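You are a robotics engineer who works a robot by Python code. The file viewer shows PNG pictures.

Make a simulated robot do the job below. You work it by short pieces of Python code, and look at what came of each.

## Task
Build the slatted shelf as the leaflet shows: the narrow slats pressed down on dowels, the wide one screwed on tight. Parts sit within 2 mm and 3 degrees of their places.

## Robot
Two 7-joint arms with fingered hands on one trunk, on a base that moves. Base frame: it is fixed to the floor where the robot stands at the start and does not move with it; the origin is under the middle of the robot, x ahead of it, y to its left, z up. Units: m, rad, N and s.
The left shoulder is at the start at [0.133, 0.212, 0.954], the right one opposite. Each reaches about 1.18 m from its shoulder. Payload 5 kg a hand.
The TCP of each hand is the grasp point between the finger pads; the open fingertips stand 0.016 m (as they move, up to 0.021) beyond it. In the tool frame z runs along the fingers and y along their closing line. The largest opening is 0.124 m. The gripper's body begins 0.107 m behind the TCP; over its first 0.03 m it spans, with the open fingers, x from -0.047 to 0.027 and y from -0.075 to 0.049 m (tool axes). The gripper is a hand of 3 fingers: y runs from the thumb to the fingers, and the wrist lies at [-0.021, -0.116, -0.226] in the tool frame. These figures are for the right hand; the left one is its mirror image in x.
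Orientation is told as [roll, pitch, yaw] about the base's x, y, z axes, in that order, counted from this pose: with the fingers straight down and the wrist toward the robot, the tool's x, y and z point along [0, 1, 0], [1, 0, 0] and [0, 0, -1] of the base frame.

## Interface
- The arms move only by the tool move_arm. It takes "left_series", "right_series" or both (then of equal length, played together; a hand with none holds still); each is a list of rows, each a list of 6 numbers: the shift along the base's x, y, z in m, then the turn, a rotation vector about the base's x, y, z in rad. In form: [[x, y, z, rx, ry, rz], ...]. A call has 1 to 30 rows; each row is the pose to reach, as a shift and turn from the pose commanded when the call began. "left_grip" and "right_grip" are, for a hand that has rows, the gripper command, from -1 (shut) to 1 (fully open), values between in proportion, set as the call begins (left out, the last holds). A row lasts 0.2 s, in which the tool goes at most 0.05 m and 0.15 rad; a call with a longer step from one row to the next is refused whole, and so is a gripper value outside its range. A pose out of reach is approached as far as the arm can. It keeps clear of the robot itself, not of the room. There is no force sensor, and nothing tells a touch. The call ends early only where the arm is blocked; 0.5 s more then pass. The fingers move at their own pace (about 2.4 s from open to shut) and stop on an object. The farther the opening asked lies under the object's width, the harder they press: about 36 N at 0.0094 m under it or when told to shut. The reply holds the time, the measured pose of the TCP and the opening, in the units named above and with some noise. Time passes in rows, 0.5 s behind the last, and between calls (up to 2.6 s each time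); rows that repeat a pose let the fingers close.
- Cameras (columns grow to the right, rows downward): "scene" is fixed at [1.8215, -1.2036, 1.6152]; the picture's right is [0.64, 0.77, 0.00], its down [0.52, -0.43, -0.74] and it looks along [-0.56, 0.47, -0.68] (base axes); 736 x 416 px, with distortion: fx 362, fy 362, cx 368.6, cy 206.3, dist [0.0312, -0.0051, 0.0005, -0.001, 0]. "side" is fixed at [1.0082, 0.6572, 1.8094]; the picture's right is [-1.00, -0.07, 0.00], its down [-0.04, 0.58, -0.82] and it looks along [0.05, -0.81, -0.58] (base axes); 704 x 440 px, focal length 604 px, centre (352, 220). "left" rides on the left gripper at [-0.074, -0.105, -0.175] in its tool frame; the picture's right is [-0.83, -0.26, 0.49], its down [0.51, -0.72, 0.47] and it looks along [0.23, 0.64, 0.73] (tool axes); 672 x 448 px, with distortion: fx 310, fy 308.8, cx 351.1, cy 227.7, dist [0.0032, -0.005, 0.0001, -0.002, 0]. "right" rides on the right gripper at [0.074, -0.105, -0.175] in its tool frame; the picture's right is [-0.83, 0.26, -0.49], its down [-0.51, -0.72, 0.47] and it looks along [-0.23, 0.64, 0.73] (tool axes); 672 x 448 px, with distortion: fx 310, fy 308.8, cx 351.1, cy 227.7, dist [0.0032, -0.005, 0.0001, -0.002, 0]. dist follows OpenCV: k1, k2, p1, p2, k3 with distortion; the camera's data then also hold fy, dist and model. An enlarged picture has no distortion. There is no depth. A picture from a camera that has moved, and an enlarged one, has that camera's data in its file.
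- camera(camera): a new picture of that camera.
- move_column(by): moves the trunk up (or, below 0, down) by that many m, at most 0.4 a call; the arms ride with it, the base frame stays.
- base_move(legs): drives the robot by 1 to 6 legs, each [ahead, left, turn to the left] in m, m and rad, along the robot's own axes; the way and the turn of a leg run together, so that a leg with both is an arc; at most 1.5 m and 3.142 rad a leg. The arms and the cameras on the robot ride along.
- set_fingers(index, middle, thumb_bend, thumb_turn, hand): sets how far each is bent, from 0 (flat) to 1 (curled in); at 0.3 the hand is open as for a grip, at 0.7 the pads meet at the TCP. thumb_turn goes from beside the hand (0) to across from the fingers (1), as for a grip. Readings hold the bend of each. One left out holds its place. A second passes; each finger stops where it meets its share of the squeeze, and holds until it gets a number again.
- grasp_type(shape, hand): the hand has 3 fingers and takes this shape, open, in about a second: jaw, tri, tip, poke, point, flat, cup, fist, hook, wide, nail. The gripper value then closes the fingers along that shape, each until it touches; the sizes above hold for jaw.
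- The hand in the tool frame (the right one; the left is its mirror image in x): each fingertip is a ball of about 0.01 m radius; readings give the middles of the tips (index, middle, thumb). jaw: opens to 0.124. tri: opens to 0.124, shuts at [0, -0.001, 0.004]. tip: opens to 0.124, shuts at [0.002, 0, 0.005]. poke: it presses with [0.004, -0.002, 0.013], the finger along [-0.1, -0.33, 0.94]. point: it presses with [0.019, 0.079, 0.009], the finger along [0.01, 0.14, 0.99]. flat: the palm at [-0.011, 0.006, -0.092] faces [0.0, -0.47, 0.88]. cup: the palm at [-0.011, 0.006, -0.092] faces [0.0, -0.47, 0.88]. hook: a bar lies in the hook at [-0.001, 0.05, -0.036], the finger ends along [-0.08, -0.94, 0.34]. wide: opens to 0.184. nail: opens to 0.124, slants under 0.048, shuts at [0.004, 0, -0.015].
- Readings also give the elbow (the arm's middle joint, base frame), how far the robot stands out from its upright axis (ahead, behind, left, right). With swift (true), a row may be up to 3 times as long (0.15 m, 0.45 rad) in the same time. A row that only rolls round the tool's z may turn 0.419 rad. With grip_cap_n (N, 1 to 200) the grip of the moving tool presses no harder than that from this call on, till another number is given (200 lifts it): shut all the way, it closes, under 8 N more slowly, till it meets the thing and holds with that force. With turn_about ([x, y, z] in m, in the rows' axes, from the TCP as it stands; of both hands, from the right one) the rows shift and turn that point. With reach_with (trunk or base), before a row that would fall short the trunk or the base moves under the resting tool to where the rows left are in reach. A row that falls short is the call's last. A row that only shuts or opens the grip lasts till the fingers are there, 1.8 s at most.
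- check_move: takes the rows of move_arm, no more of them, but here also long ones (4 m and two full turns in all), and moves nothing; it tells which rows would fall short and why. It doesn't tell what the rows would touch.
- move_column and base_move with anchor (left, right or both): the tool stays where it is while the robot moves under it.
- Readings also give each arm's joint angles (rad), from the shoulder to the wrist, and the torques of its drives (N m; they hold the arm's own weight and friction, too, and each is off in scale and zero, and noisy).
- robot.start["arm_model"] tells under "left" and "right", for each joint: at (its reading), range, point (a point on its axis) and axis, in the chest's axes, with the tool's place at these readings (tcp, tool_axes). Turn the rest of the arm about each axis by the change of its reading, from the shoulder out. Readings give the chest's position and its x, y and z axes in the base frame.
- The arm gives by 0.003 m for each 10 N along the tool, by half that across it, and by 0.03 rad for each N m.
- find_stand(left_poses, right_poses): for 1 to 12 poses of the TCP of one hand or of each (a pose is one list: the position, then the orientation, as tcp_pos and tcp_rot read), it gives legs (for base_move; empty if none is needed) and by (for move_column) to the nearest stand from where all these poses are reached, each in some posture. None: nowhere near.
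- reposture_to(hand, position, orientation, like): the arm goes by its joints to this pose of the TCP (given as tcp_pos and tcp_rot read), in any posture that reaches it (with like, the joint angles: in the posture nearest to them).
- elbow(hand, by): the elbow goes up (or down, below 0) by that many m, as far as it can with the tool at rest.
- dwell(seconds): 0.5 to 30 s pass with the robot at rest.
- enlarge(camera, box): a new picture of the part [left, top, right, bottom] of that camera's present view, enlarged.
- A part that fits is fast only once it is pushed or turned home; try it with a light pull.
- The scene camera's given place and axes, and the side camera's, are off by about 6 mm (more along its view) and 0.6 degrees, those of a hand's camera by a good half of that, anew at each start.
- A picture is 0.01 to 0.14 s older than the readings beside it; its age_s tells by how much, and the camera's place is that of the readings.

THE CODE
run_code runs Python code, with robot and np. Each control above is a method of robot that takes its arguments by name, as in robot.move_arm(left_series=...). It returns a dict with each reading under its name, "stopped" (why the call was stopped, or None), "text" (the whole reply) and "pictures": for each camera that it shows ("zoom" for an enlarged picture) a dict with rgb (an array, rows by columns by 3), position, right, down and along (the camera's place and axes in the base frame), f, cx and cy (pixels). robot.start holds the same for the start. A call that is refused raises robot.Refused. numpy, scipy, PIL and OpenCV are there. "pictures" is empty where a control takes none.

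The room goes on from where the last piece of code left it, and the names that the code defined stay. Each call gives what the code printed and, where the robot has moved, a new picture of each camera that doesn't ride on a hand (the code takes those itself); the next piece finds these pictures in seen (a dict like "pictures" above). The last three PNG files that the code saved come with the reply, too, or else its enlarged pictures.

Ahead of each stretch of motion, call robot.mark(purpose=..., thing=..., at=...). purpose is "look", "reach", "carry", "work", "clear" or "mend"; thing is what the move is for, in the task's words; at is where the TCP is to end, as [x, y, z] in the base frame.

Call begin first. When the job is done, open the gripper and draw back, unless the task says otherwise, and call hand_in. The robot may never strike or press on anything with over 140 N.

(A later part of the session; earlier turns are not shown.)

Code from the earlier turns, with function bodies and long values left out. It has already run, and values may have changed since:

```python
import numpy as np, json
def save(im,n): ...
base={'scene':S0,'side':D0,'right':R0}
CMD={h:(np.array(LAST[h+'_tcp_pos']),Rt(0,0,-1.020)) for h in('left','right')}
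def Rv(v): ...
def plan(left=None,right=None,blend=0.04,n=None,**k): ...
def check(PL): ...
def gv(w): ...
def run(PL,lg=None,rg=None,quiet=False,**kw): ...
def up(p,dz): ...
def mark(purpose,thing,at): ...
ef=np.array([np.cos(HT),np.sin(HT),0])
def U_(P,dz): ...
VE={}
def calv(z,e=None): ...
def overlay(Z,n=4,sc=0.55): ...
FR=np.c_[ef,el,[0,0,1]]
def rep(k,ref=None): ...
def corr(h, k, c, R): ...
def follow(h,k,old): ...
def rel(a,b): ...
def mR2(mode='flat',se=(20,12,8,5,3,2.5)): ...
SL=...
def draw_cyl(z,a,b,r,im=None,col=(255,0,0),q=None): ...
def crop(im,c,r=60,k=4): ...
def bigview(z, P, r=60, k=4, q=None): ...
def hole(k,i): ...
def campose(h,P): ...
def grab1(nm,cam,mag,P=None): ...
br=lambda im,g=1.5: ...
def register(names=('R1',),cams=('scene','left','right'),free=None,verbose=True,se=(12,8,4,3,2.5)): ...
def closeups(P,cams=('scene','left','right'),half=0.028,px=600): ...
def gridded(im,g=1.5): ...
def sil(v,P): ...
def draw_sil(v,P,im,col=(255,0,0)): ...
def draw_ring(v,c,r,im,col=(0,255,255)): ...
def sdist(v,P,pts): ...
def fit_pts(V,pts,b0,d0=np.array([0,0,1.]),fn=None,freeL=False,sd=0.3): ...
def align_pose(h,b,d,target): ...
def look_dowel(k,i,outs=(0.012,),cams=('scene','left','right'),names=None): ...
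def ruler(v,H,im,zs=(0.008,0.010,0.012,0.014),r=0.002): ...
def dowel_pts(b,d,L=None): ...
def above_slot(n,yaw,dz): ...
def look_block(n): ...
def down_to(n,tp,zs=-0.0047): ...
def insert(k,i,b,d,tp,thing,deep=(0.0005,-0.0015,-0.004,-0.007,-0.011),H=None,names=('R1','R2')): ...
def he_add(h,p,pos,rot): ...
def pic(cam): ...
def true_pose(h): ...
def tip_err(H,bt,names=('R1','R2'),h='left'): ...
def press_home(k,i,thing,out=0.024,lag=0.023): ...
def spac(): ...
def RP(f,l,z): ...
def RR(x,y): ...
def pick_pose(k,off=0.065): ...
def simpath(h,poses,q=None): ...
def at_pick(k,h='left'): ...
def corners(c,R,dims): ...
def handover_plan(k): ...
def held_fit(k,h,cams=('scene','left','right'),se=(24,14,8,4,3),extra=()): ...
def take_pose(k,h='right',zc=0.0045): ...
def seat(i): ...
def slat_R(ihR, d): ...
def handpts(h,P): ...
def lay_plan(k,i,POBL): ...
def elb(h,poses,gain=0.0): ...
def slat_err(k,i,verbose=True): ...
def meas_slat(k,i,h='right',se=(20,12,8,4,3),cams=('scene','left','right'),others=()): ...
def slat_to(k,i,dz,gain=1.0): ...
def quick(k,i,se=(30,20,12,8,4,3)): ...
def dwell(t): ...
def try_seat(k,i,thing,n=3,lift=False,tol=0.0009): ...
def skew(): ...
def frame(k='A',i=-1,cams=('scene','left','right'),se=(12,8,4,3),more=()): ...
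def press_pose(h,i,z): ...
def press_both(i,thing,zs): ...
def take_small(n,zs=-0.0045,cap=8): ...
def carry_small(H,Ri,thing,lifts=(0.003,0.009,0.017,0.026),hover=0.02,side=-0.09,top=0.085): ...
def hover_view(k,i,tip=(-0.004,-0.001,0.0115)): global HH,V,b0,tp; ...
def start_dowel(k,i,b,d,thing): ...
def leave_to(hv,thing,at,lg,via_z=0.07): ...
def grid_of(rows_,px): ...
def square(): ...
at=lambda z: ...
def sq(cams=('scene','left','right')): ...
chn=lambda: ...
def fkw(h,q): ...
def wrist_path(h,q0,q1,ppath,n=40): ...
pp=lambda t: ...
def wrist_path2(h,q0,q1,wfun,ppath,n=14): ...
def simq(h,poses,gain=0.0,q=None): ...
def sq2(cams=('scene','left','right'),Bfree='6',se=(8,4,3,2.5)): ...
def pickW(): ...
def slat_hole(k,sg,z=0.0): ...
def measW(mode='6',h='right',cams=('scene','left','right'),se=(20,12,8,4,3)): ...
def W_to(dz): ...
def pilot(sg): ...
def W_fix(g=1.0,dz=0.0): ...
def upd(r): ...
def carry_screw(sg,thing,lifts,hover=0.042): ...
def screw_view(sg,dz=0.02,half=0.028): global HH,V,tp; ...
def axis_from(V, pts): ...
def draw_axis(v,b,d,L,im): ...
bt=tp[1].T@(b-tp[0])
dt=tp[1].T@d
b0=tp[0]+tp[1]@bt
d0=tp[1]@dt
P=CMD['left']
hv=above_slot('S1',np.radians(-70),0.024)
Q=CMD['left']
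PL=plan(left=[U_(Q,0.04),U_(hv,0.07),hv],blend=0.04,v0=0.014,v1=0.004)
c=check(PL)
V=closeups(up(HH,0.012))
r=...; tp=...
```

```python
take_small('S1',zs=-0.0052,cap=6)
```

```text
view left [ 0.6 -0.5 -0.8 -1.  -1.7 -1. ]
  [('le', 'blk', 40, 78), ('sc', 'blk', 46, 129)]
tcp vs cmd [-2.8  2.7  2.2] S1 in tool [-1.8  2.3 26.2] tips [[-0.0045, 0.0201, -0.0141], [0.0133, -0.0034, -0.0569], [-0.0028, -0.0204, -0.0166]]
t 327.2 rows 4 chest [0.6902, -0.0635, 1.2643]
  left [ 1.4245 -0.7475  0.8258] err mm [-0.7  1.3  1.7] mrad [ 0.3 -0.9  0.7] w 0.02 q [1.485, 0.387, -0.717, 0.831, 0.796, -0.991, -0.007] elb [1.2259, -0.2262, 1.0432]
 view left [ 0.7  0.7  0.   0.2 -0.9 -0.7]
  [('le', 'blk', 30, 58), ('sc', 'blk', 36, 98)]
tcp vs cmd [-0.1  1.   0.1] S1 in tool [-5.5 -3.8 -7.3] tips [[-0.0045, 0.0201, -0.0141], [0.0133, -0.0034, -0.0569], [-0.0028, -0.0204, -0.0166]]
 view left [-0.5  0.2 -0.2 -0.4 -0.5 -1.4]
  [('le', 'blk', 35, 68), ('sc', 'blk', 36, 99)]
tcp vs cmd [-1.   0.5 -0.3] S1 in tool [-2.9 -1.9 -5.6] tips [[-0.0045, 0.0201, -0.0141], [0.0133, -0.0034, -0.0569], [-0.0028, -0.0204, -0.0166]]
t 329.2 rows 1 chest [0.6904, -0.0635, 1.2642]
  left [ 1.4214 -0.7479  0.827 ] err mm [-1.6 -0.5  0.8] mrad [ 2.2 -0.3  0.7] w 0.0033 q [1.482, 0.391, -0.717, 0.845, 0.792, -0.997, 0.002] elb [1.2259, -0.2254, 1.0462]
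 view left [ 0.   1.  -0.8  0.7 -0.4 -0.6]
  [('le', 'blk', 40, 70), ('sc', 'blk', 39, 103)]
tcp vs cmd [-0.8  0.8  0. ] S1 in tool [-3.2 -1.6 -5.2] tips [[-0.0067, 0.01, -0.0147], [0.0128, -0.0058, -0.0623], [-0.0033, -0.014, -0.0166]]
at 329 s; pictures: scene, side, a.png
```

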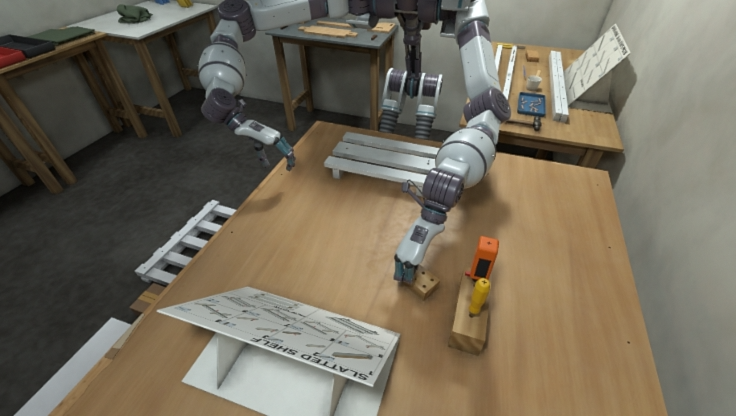

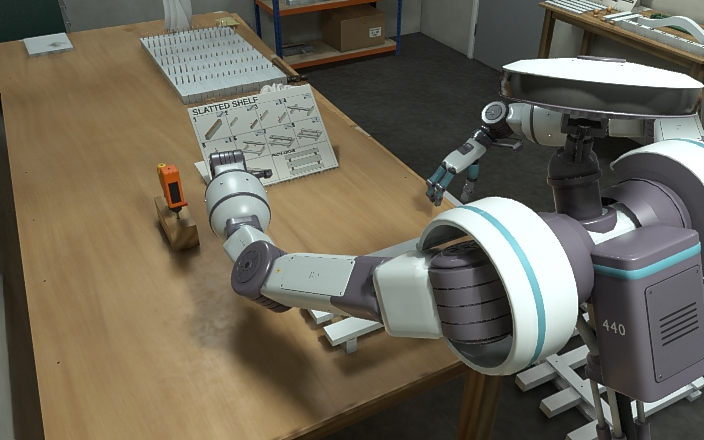

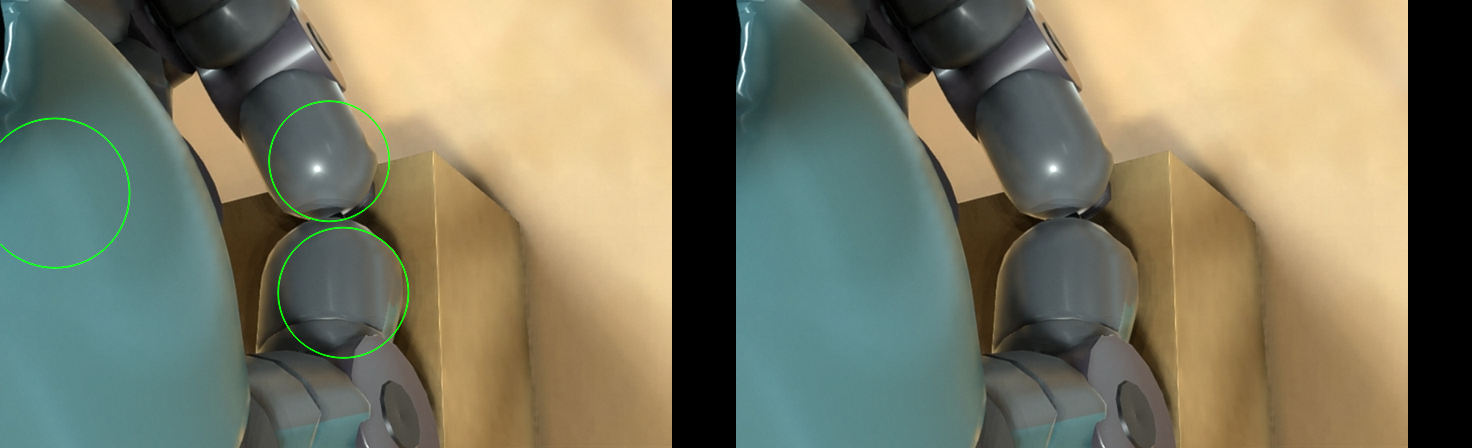

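```python
P=CMD['left'];mark('carry','second screw',up(slat_hole('W',-1,0.009),0.02))
r=run({'left':[U_(P,s_) for s_ in(0.003,0.008,0.015,0.022,0.029)]});print(r['left_fingertips'])
base['left']=pic('left');VE.clear()
V=closeups(up(SL['S1'],0.01),('scene','left'),half=0.03,px=600);save(grid_of([[gridded(v['rgb'],1.3) for v in V]],600),'a')
```

```text
t 330.7 rows 5 chest [0.6904, -0.0635, 1.2642]
  left [ 1.4213 -0.7461  0.855 ] err mm [-1.7  1.3 -0.2] mrad [ 2.9 -2.1  0.7] w 0.0032 q [1.497, 0.407, -0.71, 0.887, 0.791, -1.044, 0.019] elb [1.2318, -0.2257, 1.0549]
[[-0.0067, 0.01, -0.0147], [0.0127, -0.0041, -0.0653], [-0.0033, -0.014, -0.0166]]
at 331 s; pictures: scene, side, a.png
```

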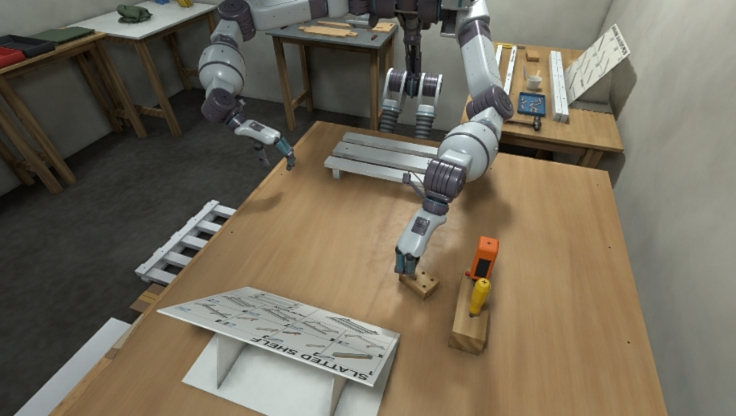

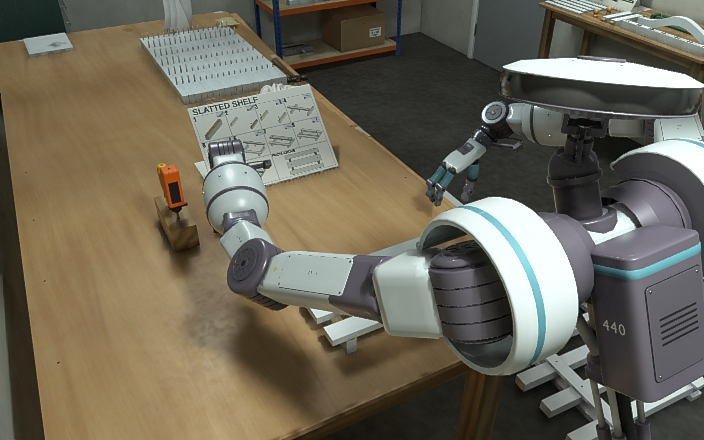

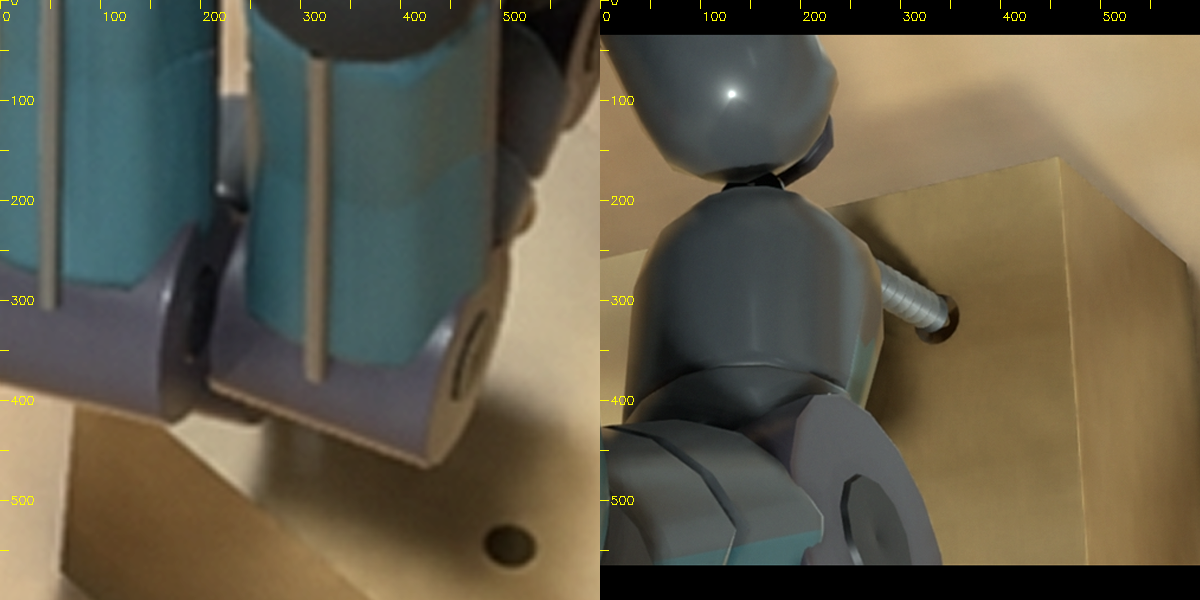

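```python
r=carry_screw(-1,'second screw',(0.007,0.014),hover=0.038)
if r is not None: print(r['left_fingertips']);Z=screw_view(-1)
```

```text
23 rows: every row is in reach
left fingertips at the last pose, as now bent (base frame): [[0.857, -0.535, 0.907], [0.88, -0.541, 0.957], [0.877, -0.522, 0.909]]
elbow z 0.95 margin 0.44
driver clearance 0.17
t 335.7 rows 23 chest [0.6904, -0.0637, 1.2641]
  left [ 0.8683 -0.5341  0.892 ] err mm [-0.5 -0.2  0.4] mrad [0.  0.  2.9] w 0.0 q [1.211, 0.463, -0.956, 2.059, 1.107, -1.375, -0.201] elb [1.2064, -0.1417, 0.9498]
[[-0.0076, 0.0072, -0.0149], [0.0121, -0.004, -0.0697], [-0.0029, -0.0123, -0.0165]]
W hole minus pilot (fwd,left,up): right [-0.99 -0.11  0.  ] left [-0.29 -0.11  0.  ] | slats vs rails [array([0.49, 0.4 ]), array([0.32, 0.27])] B-A 0.74 180.01
at 336 s; pictures: scene, side, a.png
```

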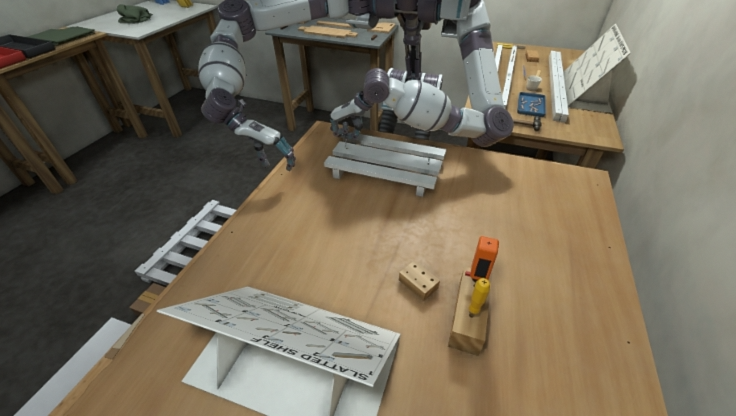

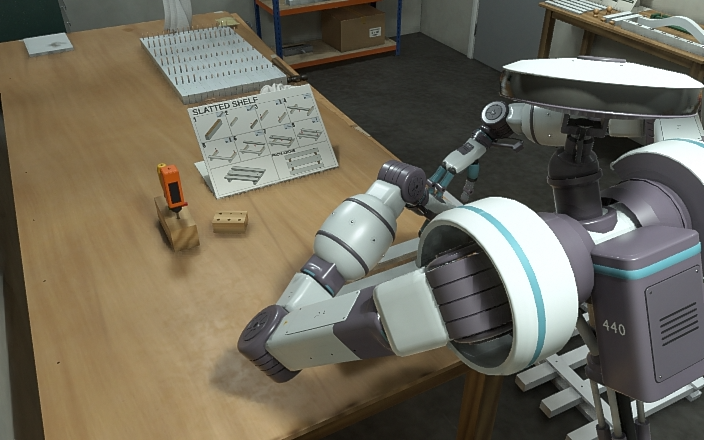

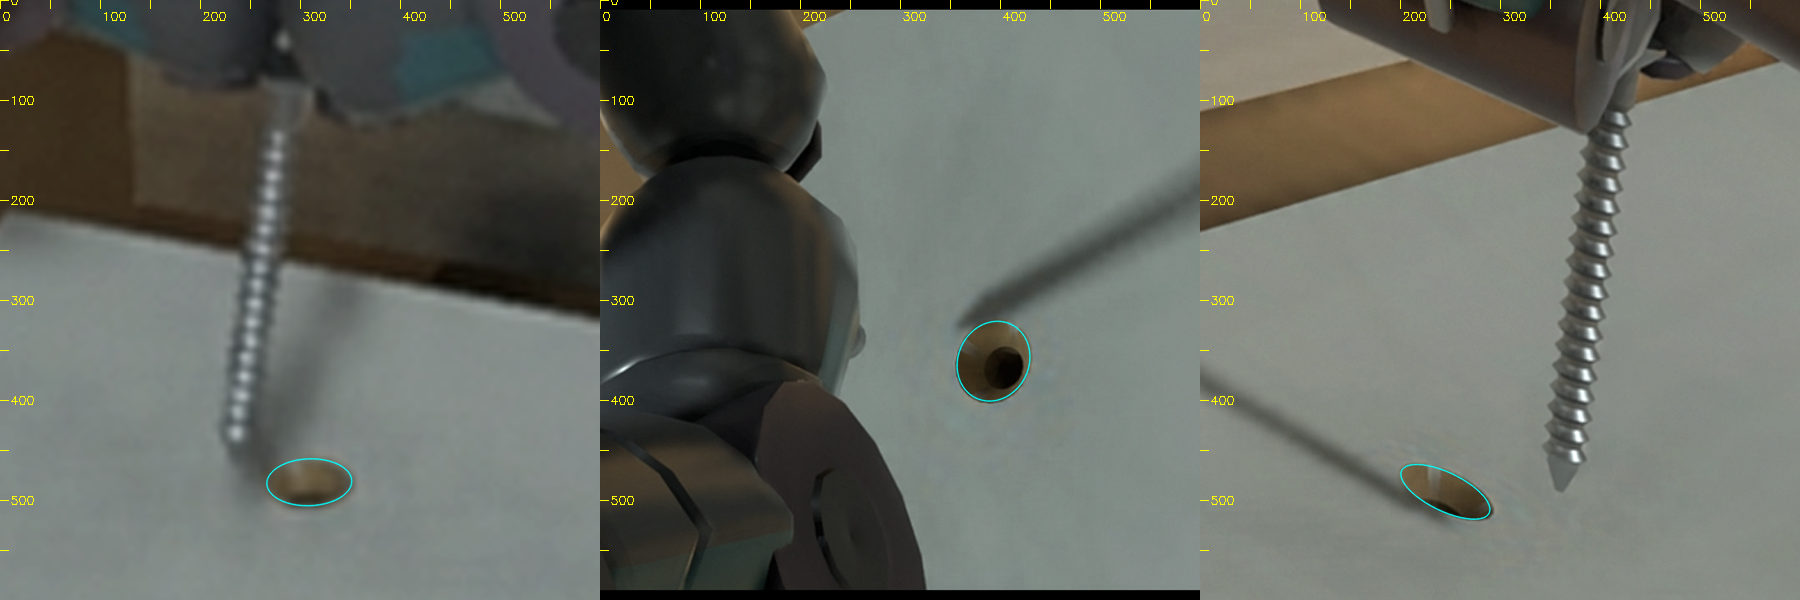

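```python
b,d=axis_from(V,{'scene':((232,466),(286,100)),'right':((360,491),(416,100))})
print('tip-hole',(FR.T@(b-HH)*1000).round(2),'axis',(FR.T@d).round(3),'tip in tool',(tp[1].T@(b-tp[0])*1000).round(1),'head in tool',(tp[1].T@(b+0.04*d-tp[0])*1000).round(1))
bt=tp[1].T@(b-tp[0]);dt=tp[1].T@d
P=align_pose('left',b,d,up(HH,0.004));PL=plan(left=[P],v0=0.008,v1=0.004,acc=0.006);check(PL);print(elb('left',PL['left']+[U_(P,-0.026)]))
save(grid_of([[draw_axis(v,b,d,0.04,draw_ring(v,HH,0.004,gridded(v['rgb'],1.5))) for v in V]],600),'a')
```

```text
res mm [0.22 0.22]
tip-hole [11.1  -2.88  8.23] axis [-0.193  0.114  0.975] tip in tool [ 6.4  3.7 29.7] head in tool [-0.7 -1.8 -9.2]
6 rows: every row is in reach
left fingertips at the last pose, as now bent (base frame): [[0.855, -0.532, 0.904], [0.876, -0.552, 0.955], [0.873, -0.524, 0.907]]
[[ 0.72 -0.09  0.95  0.47]
 [ 0.72 -0.1   0.95  0.49]
 [ 0.71 -0.1   0.96  0.52]
 [ 0.7  -0.11  0.96  0.52]
 [ 0.7  -0.11  0.96  0.5 ]
 [ 0.7  -0.11  0.96  0.49]
 [ 0.7  -0.1   0.95  0.52]]
at 336 s; pictures: scene, side, a.png
```

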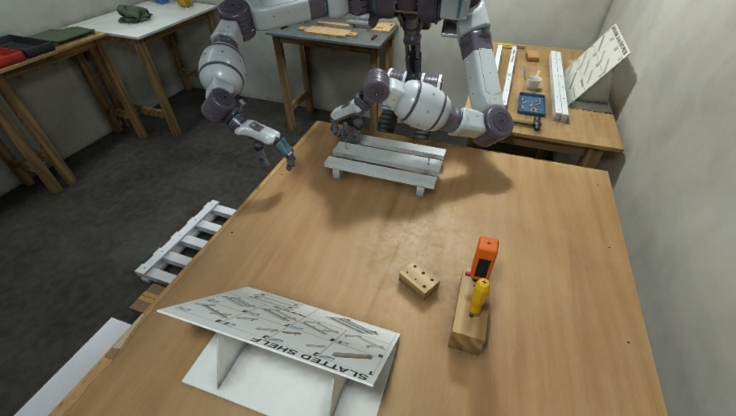

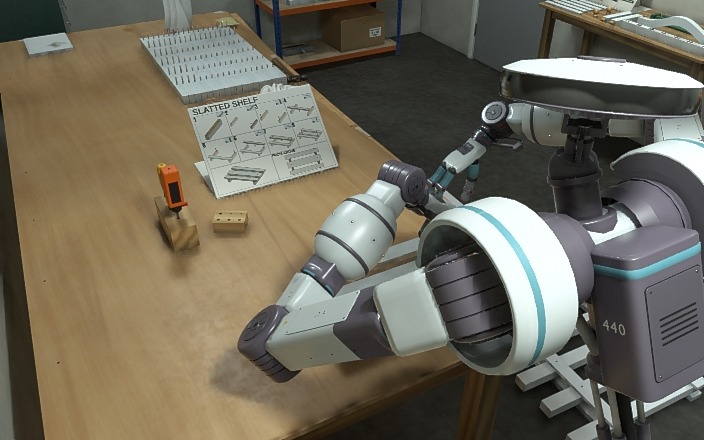

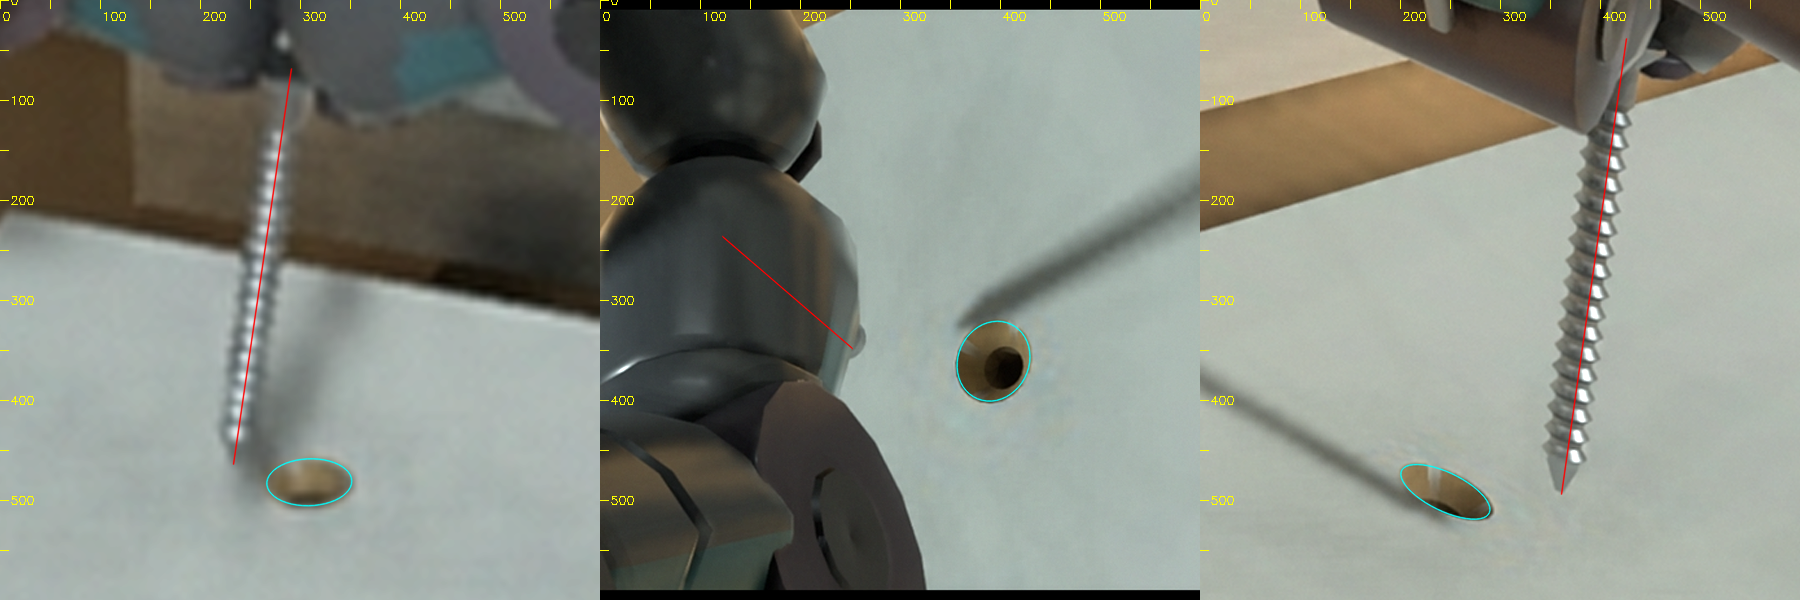

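```python
r=run(PL)
Z=screw_view(-1);b0=tp[0]+tp[1]@bt;d0=tp[1]@dt;print('pred',(FR.T@(b0-HH)*1000).round(2),(FR.T@d0).round(3))
save(grid_of([[draw_axis(v,b0,d0,0.04,draw_ring(v,HH,0.004,gridded(v['rgb'],1.5))) for v in V]],600),'a')
```

```text
t 337.2 rows 6 chest [0.6904, -0.0637, 1.2641]
  left [ 0.8629 -0.5299  0.8885] err mm [-2.7 -0.1  0.4] mrad [0.8 4.  5.7] w 0.0 q [1.271, 0.398, -0.979, 1.939, 1.239, -1.517, -0.14] elb [1.1951, -0.1779, 0.963]
W hole minus pilot (fwd,left,up): right [-0.99 -0.11  0.  ] left [-0.32 -0.11  0.  ] | slats vs rails [array([0.54, 0.41]), array([0.34, 0.26])] B-A 0.87 179.9
pred [-1.57 -1.51  3.94] [0.    0.006 1.   ]
at 337 s; pictures: scene, side, a.png
```

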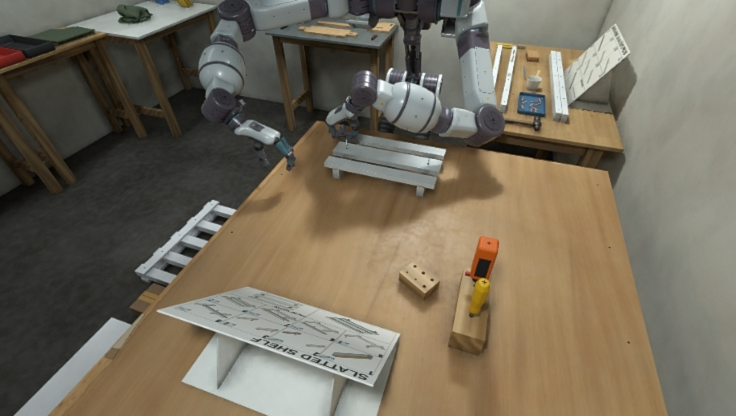

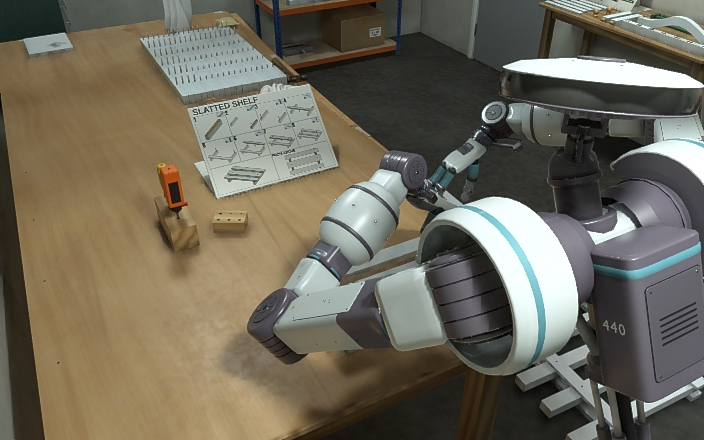

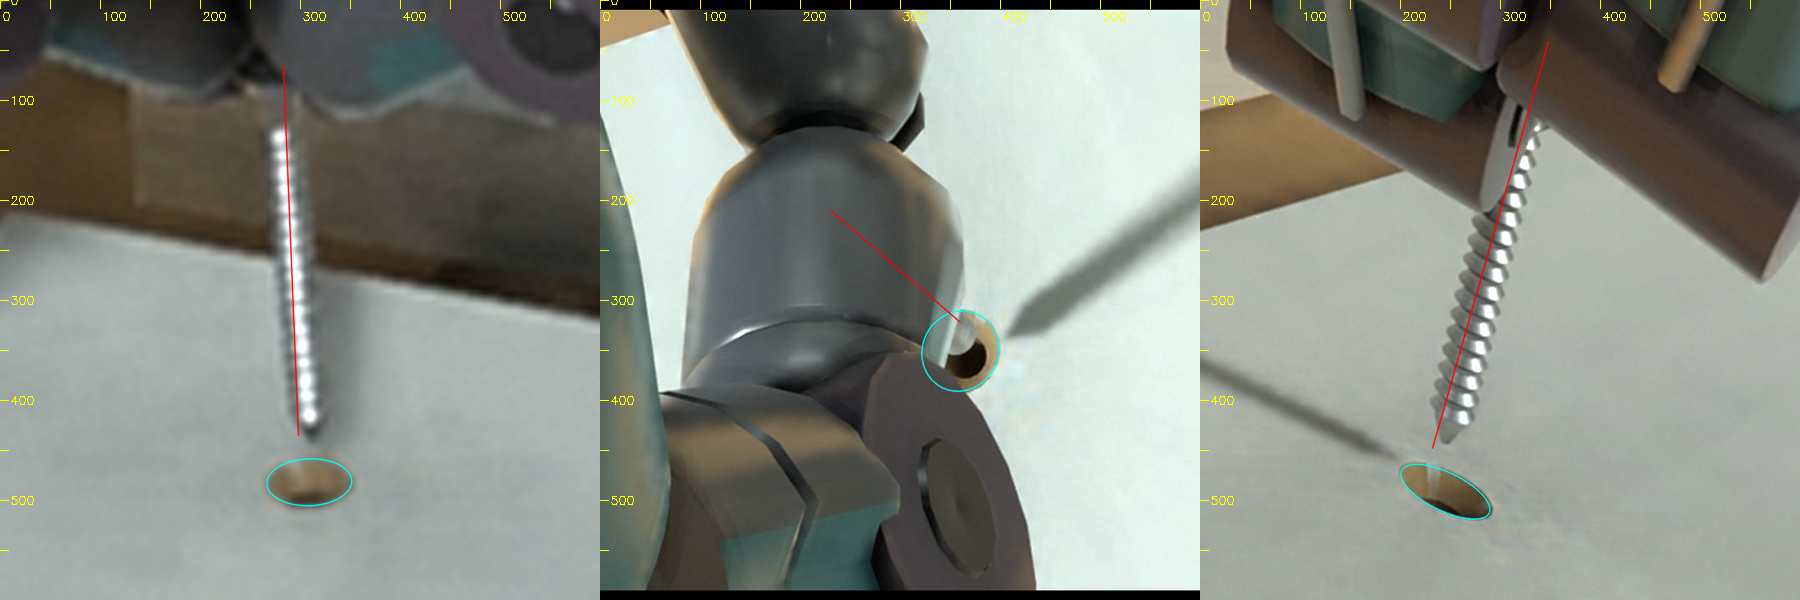

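```python
b,d=axis_from(V,{'scene':((313,440),(279,110)),'right':((246,444),(322,160))})
print('tip-hole',(FR.T@(b-HH)*1000).round(2),'axis',(FR.T@d).round(3));bt=tp[1].T@(b-tp[0]);dt=tp[1].T@d
e=b-HH
if np.hypot(*e[:2])<0.0015:
    P=align_pose('left',b,d,HH);mark('work','second screw',up(P[0],-0.021))
    r=run({'left':[U_(P,s_) for s_ in(0.002,-0.001,-0.005,-0.009,-0.013)]});print(r['left_fingertips'])
    Z=screw_view(-1,dz=0.012);b0=tp[0]+tp[1]@bt;d0=tp[1]@dt;print('pred',(FR.T@(b0-HH)*1000).round(2),(FR.T@d0).round(3))
    save(grid_of([[draw_axis(v,b0,d0,0.04,draw_ring(v,HH,0.004,gridded(v['rgb'],1.3))) for v in V]],600),'a')
```

```text
res mm [0.12 0.12]
tip-hole [-1.12  0.21  4.12] axis [ 0.007 -0.048  0.999]
t 338.7 rows 5 chest [0.6899, -0.0641, 1.2634]
  left [ 0.8658 -0.5302  0.8729] err mm [-1.3 -0.3  1.8] mrad [0.5 0.8 4.2] w 0.0 q [1.23, 0.417, -0.967, 1.937, 1.232, -1.461, -0.185] elb [1.1941, -0.1612, 0.9485]
[[-0.007, 0.0089, -0.0141], [0.0116, -0.0039, -0.0647], [-0.0028, -0.0099, -0.0185]]
W hole minus pilot (fwd,left,up): right [-0.31  0.35  0.  ] left [-0.31  0.35  0.  ] | slats vs rails [array([0.65, 0.32]), array([0.45, 0.29])] B-A 0.65 180.04
pred [ -0.32  -1.06 -11.37] [-0.001 -0.     1.   ]
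at 339 s; pictures: scene, side, a.png
```

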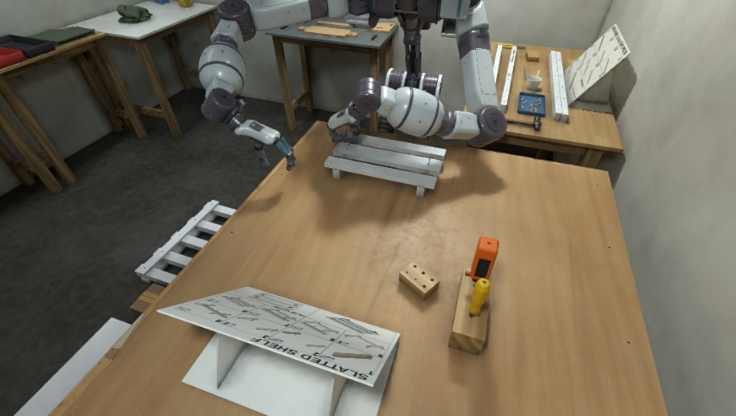

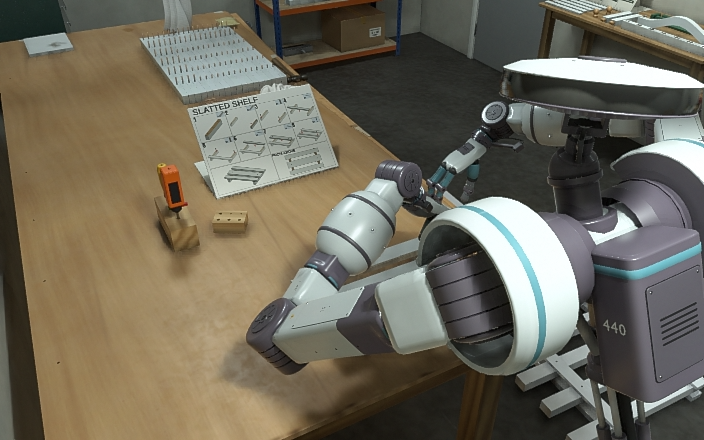

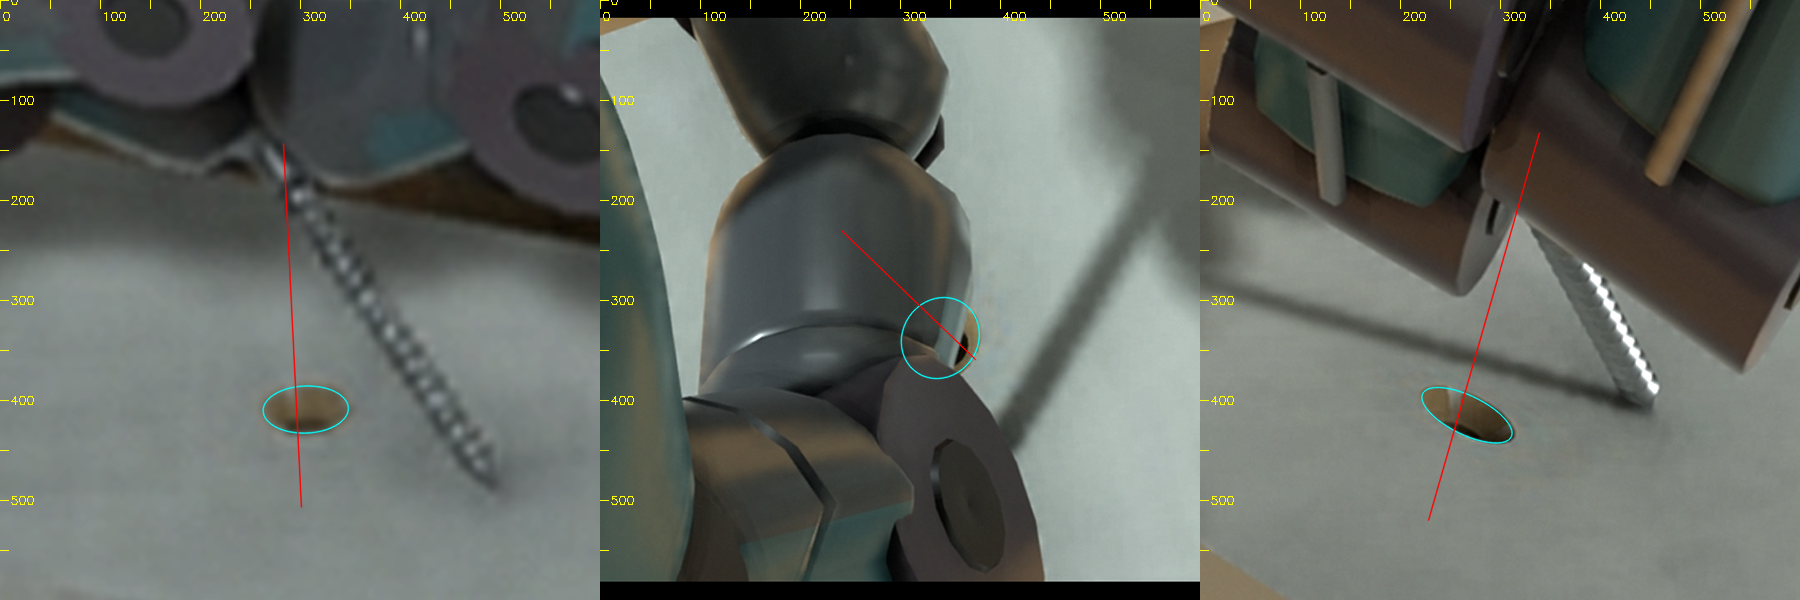

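```python
b,d=axis_from(V,{'scene':((496,488),(290,183)),'right':((455,409),(350,235))})
print('tip-hole',(FR.T@(b-HH)*1000).round(2),'axis',(FR.T@d).round(3),'tip in tool',(tp[1].T@(b-tp[0])*1000).round(1),'head in tool',(tp[1].T@(b+0.04*d-tp[0])*1000).round(1),'axis in tool',(tp[1].T@d).round(3))
print('lag',(FR.T@(tp[0]-CMD['left'][0])*1000).round(1),'tool axes',(FR.T@tp[1]).round(2))
V2=closeups(b+0.036*d,('scene','left','right','side'),half=0.018,px=600)
save(grid_of([[draw_axis(v,b,d,0.04,draw_ring(v,HH,0.004,gridded(v['rgb'],1.5))) for v in V],[draw_axis(v,b,d,0.04,gridded(v['rgb'],2.2)) for v in V2[:3]]],600),'a')
```

```text
res mm [0.22 0.22]
tip-hole [ 7.72 22.05  0.52] axis [-0.261 -0.682  0.683] tip in tool [ 15.7 -20.9  17.9] head in tool [-2.8  2.6 -8.6] axis in tool [-0.462  0.588 -0.664]
lag [-0.8 -0.8  1.6] tool axes [[ 0.98  0.11 -0.19]
 [ 0.13 -0.99  0.06]
 [-0.18 -0.08 -0.98]]
at 339 s; pictures: a.png
```

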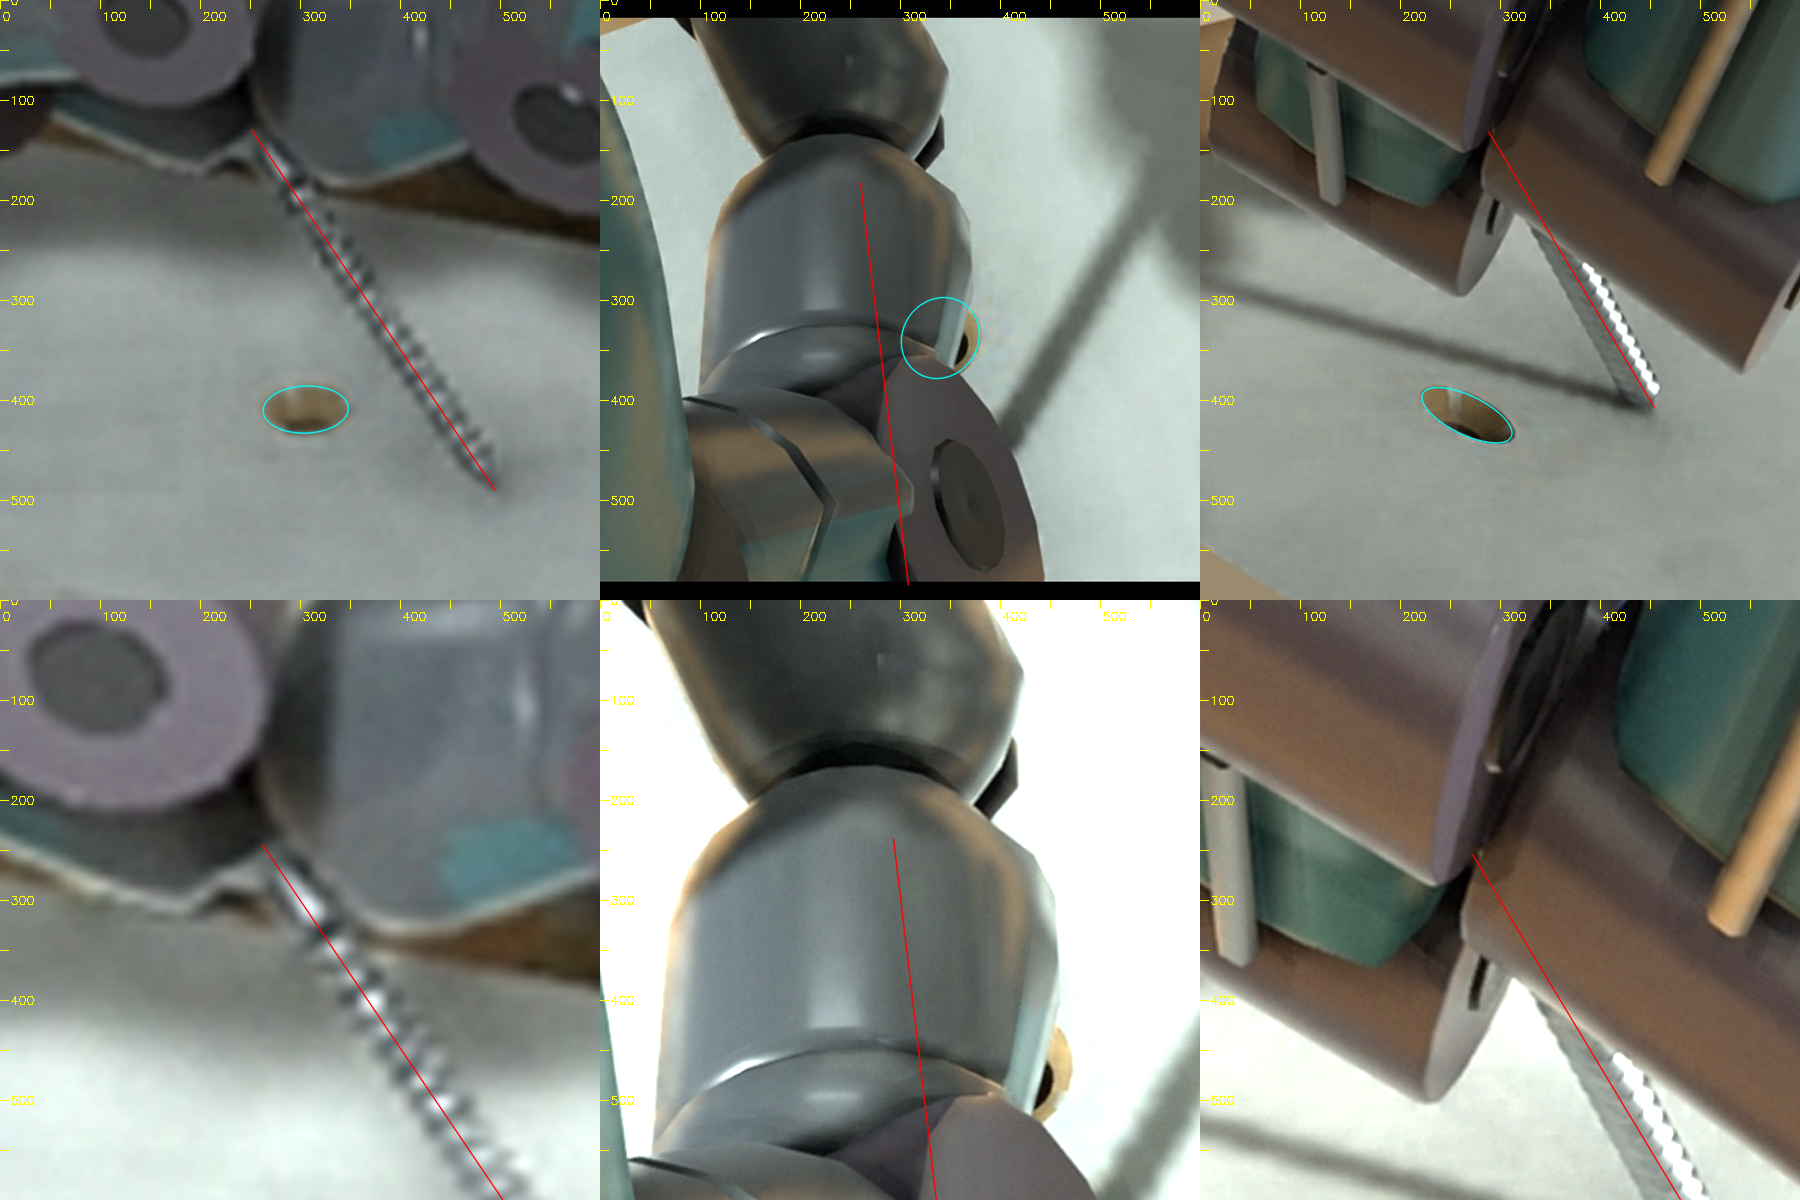

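```python
def arc_rows(b,d,angs,L=0.04,push=0.0):
    ax=np.cross(d,[0,0,1.]);ax/=np.linalg.norm(ax);P=CMD['left']
    return [(P[0]+L*(Rv(a*ax)@d-d)-push*(Rv(a*ax)@d),P[1]) for a in angs]
mark('mend','second screw',CMD['left'][0]+np.array([0,0,0.005]))
r=run({'left':arc_rows(b,d,(0.05,0.10,0.15))});print(r['left_fingertips'])
bt=tp[1].T@(b-tp[0]);dt=tp[1].T@d
Z,e=measW('flat',h=None,se=(10,6,4,3));HH=slat_hole('W',-1,0.009);tp=true_pose('left');b0=tp[0]+tp[1]@bt;d0=tp[1]@dt;print('rigid pred',(FR.T@(b0-HH)*1000).round(2),(FR.T@d0).round(3))
V=closeups(b+0.015*d,('scene','right'),half=0.028,px=800)
save(grid_of([[draw_axis(v,b0,d0,0.04,draw_ring(v,np.r_[b[:2],HH[2]],0.001,draw_ring(v,HH,0.004,gridded(v['rgb'],1.5)))) for v in V]],800),'a')
```

```text
t 339.9 rows 3 chest [0.6904, -0.0642, 1.264]
  left [ 0.8709 -0.5279  0.875 ] err mm [-0.5  1.2 -0.1] mrad [1.3 1.4 4.3] w 0.0 q [1.232, 0.424, -0.962, 1.939, 1.241, -1.466, -0.19] elb [1.2017, -0.1606, 0.9514]
[[-0.0066, 0.009, -0.0142], [0.0125, -0.0034, -0.0686], [-0.0025, -0.011, -0.0167]]
W hole minus pilot (fwd,left,up): right [0.43 0.35 0.  ] left [-0.29  0.34  0.  ] | slats vs rails [array([0.45, 0.34]), array([0.28, 0.26])] B-A 0.63 179.97
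rigid pred [ 8.78 27.39  2.93] [-0.259 -0.683  0.683]
at 340 s; pictures: scene, side, a.png
```

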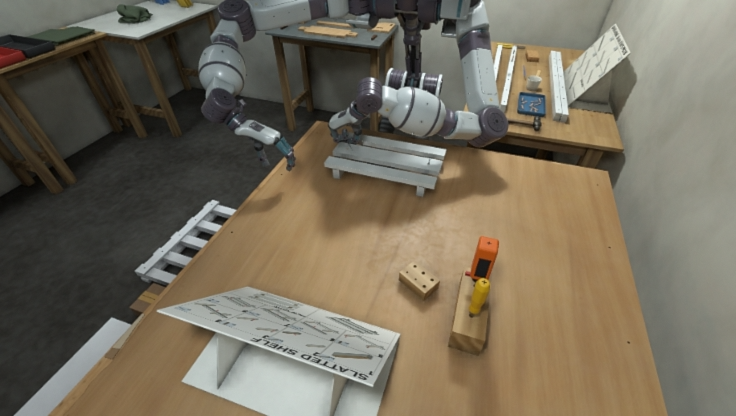

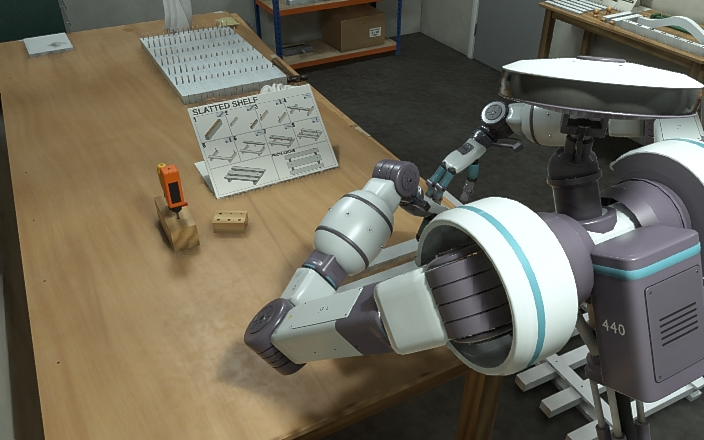

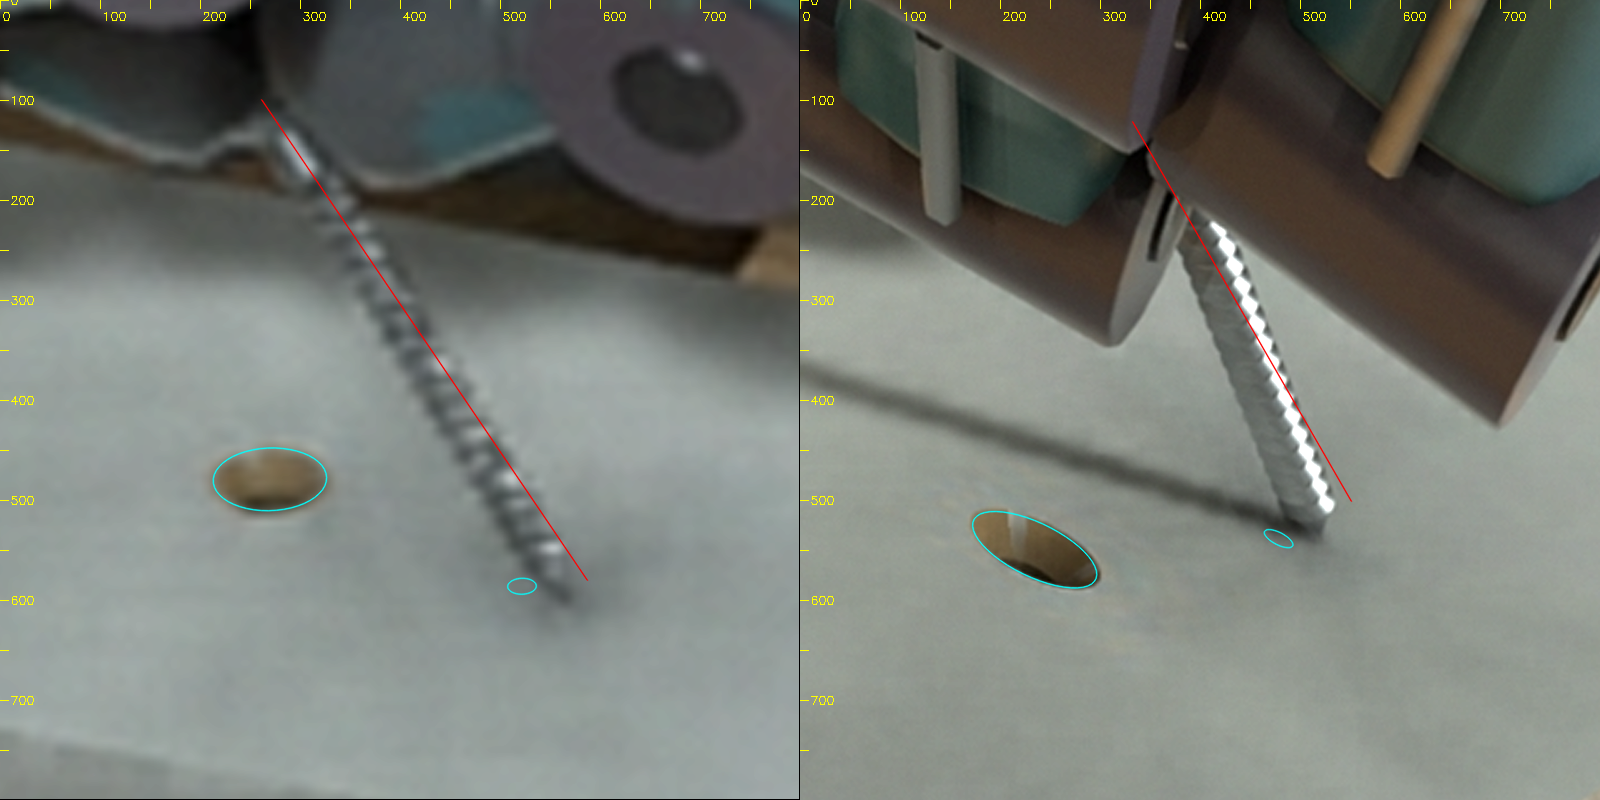

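```python
b,d=axis_from(V,{'scene':((570,604),(303,168)),'right':((521,539),(408,232))})
print('tip-hole',(FR.T@(b-HH)*1000).round(2),'axis',(FR.T@d).round(3),'tilt',np.degrees(np.arccos(d[2])).round(1),'head in tool',(tp[1].T@(b+0.04*d-tp[0])*1000).round(1))
def arc_step(angs,push=0.0):
    global bt,dt,HH,tp,V
    r=run({'left':arc_rows(b,d,angs,push=push)});print(r['left_fingertips'])
    bt=tp[1].T@(b-tp[0]);dt=tp[1].T@d
    Z,e=measW('flat',h=None,se=(10,6,4,3));HH=slat_hole('W',-1,0.009);tp=true_pose('left');b0=tp[0]+tp[1]@bt;d0=tp[1]@dt;print('rigid pred',(FR.T@(b0-HH)*1000).round(2),(FR.T@d0).round(3))
    V=closeups(0.5*(b+HH)+[0,0,0.015],('scene','right'),half=0.03,px=800)
    save(grid_of([[draw_axis(v,b0,d0,0.04,draw_ring(v,np.r_[b[:2],HH[2]],0.001,draw_ring(v,HH,0.004,gridded(v['rgb'],1.5)))) for v in V]],800),'a')
arc_step((0.06,0.13,0.20),push=-0.0005)
```

```text
res mm [0.17 0.17]
tip-hole [ 8.15 25.74 -0.04] axis [-0.193 -0.611  0.767] tilt 39.9 head in tool [-0.7  1.6 -9.3]
t 341.1 rows 3 chest [0.69, -0.0643, 1.264]
  left [ 0.877  -0.5278  0.8803] err mm [-0.6 -0.2  0.3] mrad [ 2.5 -0.2  4.3] w 0.0 q [1.237, 0.433, -0.953, 1.944, 1.253, -1.473, -0.19] elb [1.1982, -0.1597, 0.9526]
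[[-0.0066, 0.009, -0.0142], [0.0122, -0.0033, -0.0708], [-0.0025, -0.011, -0.0167]]
W hole minus pilot (fwd,left,up): right [0.44 0.3  0.  ] left [-0.37  0.29  0.  ] | slats vs rails [array([0.44, 0.37]), array([0.45, 0.32])] B-A 0.61 179.93
rigid pred [ 9.59 31.22  5.57] [-0.193 -0.613  0.766]
at 341 s; pictures: scene, side, a.png
```

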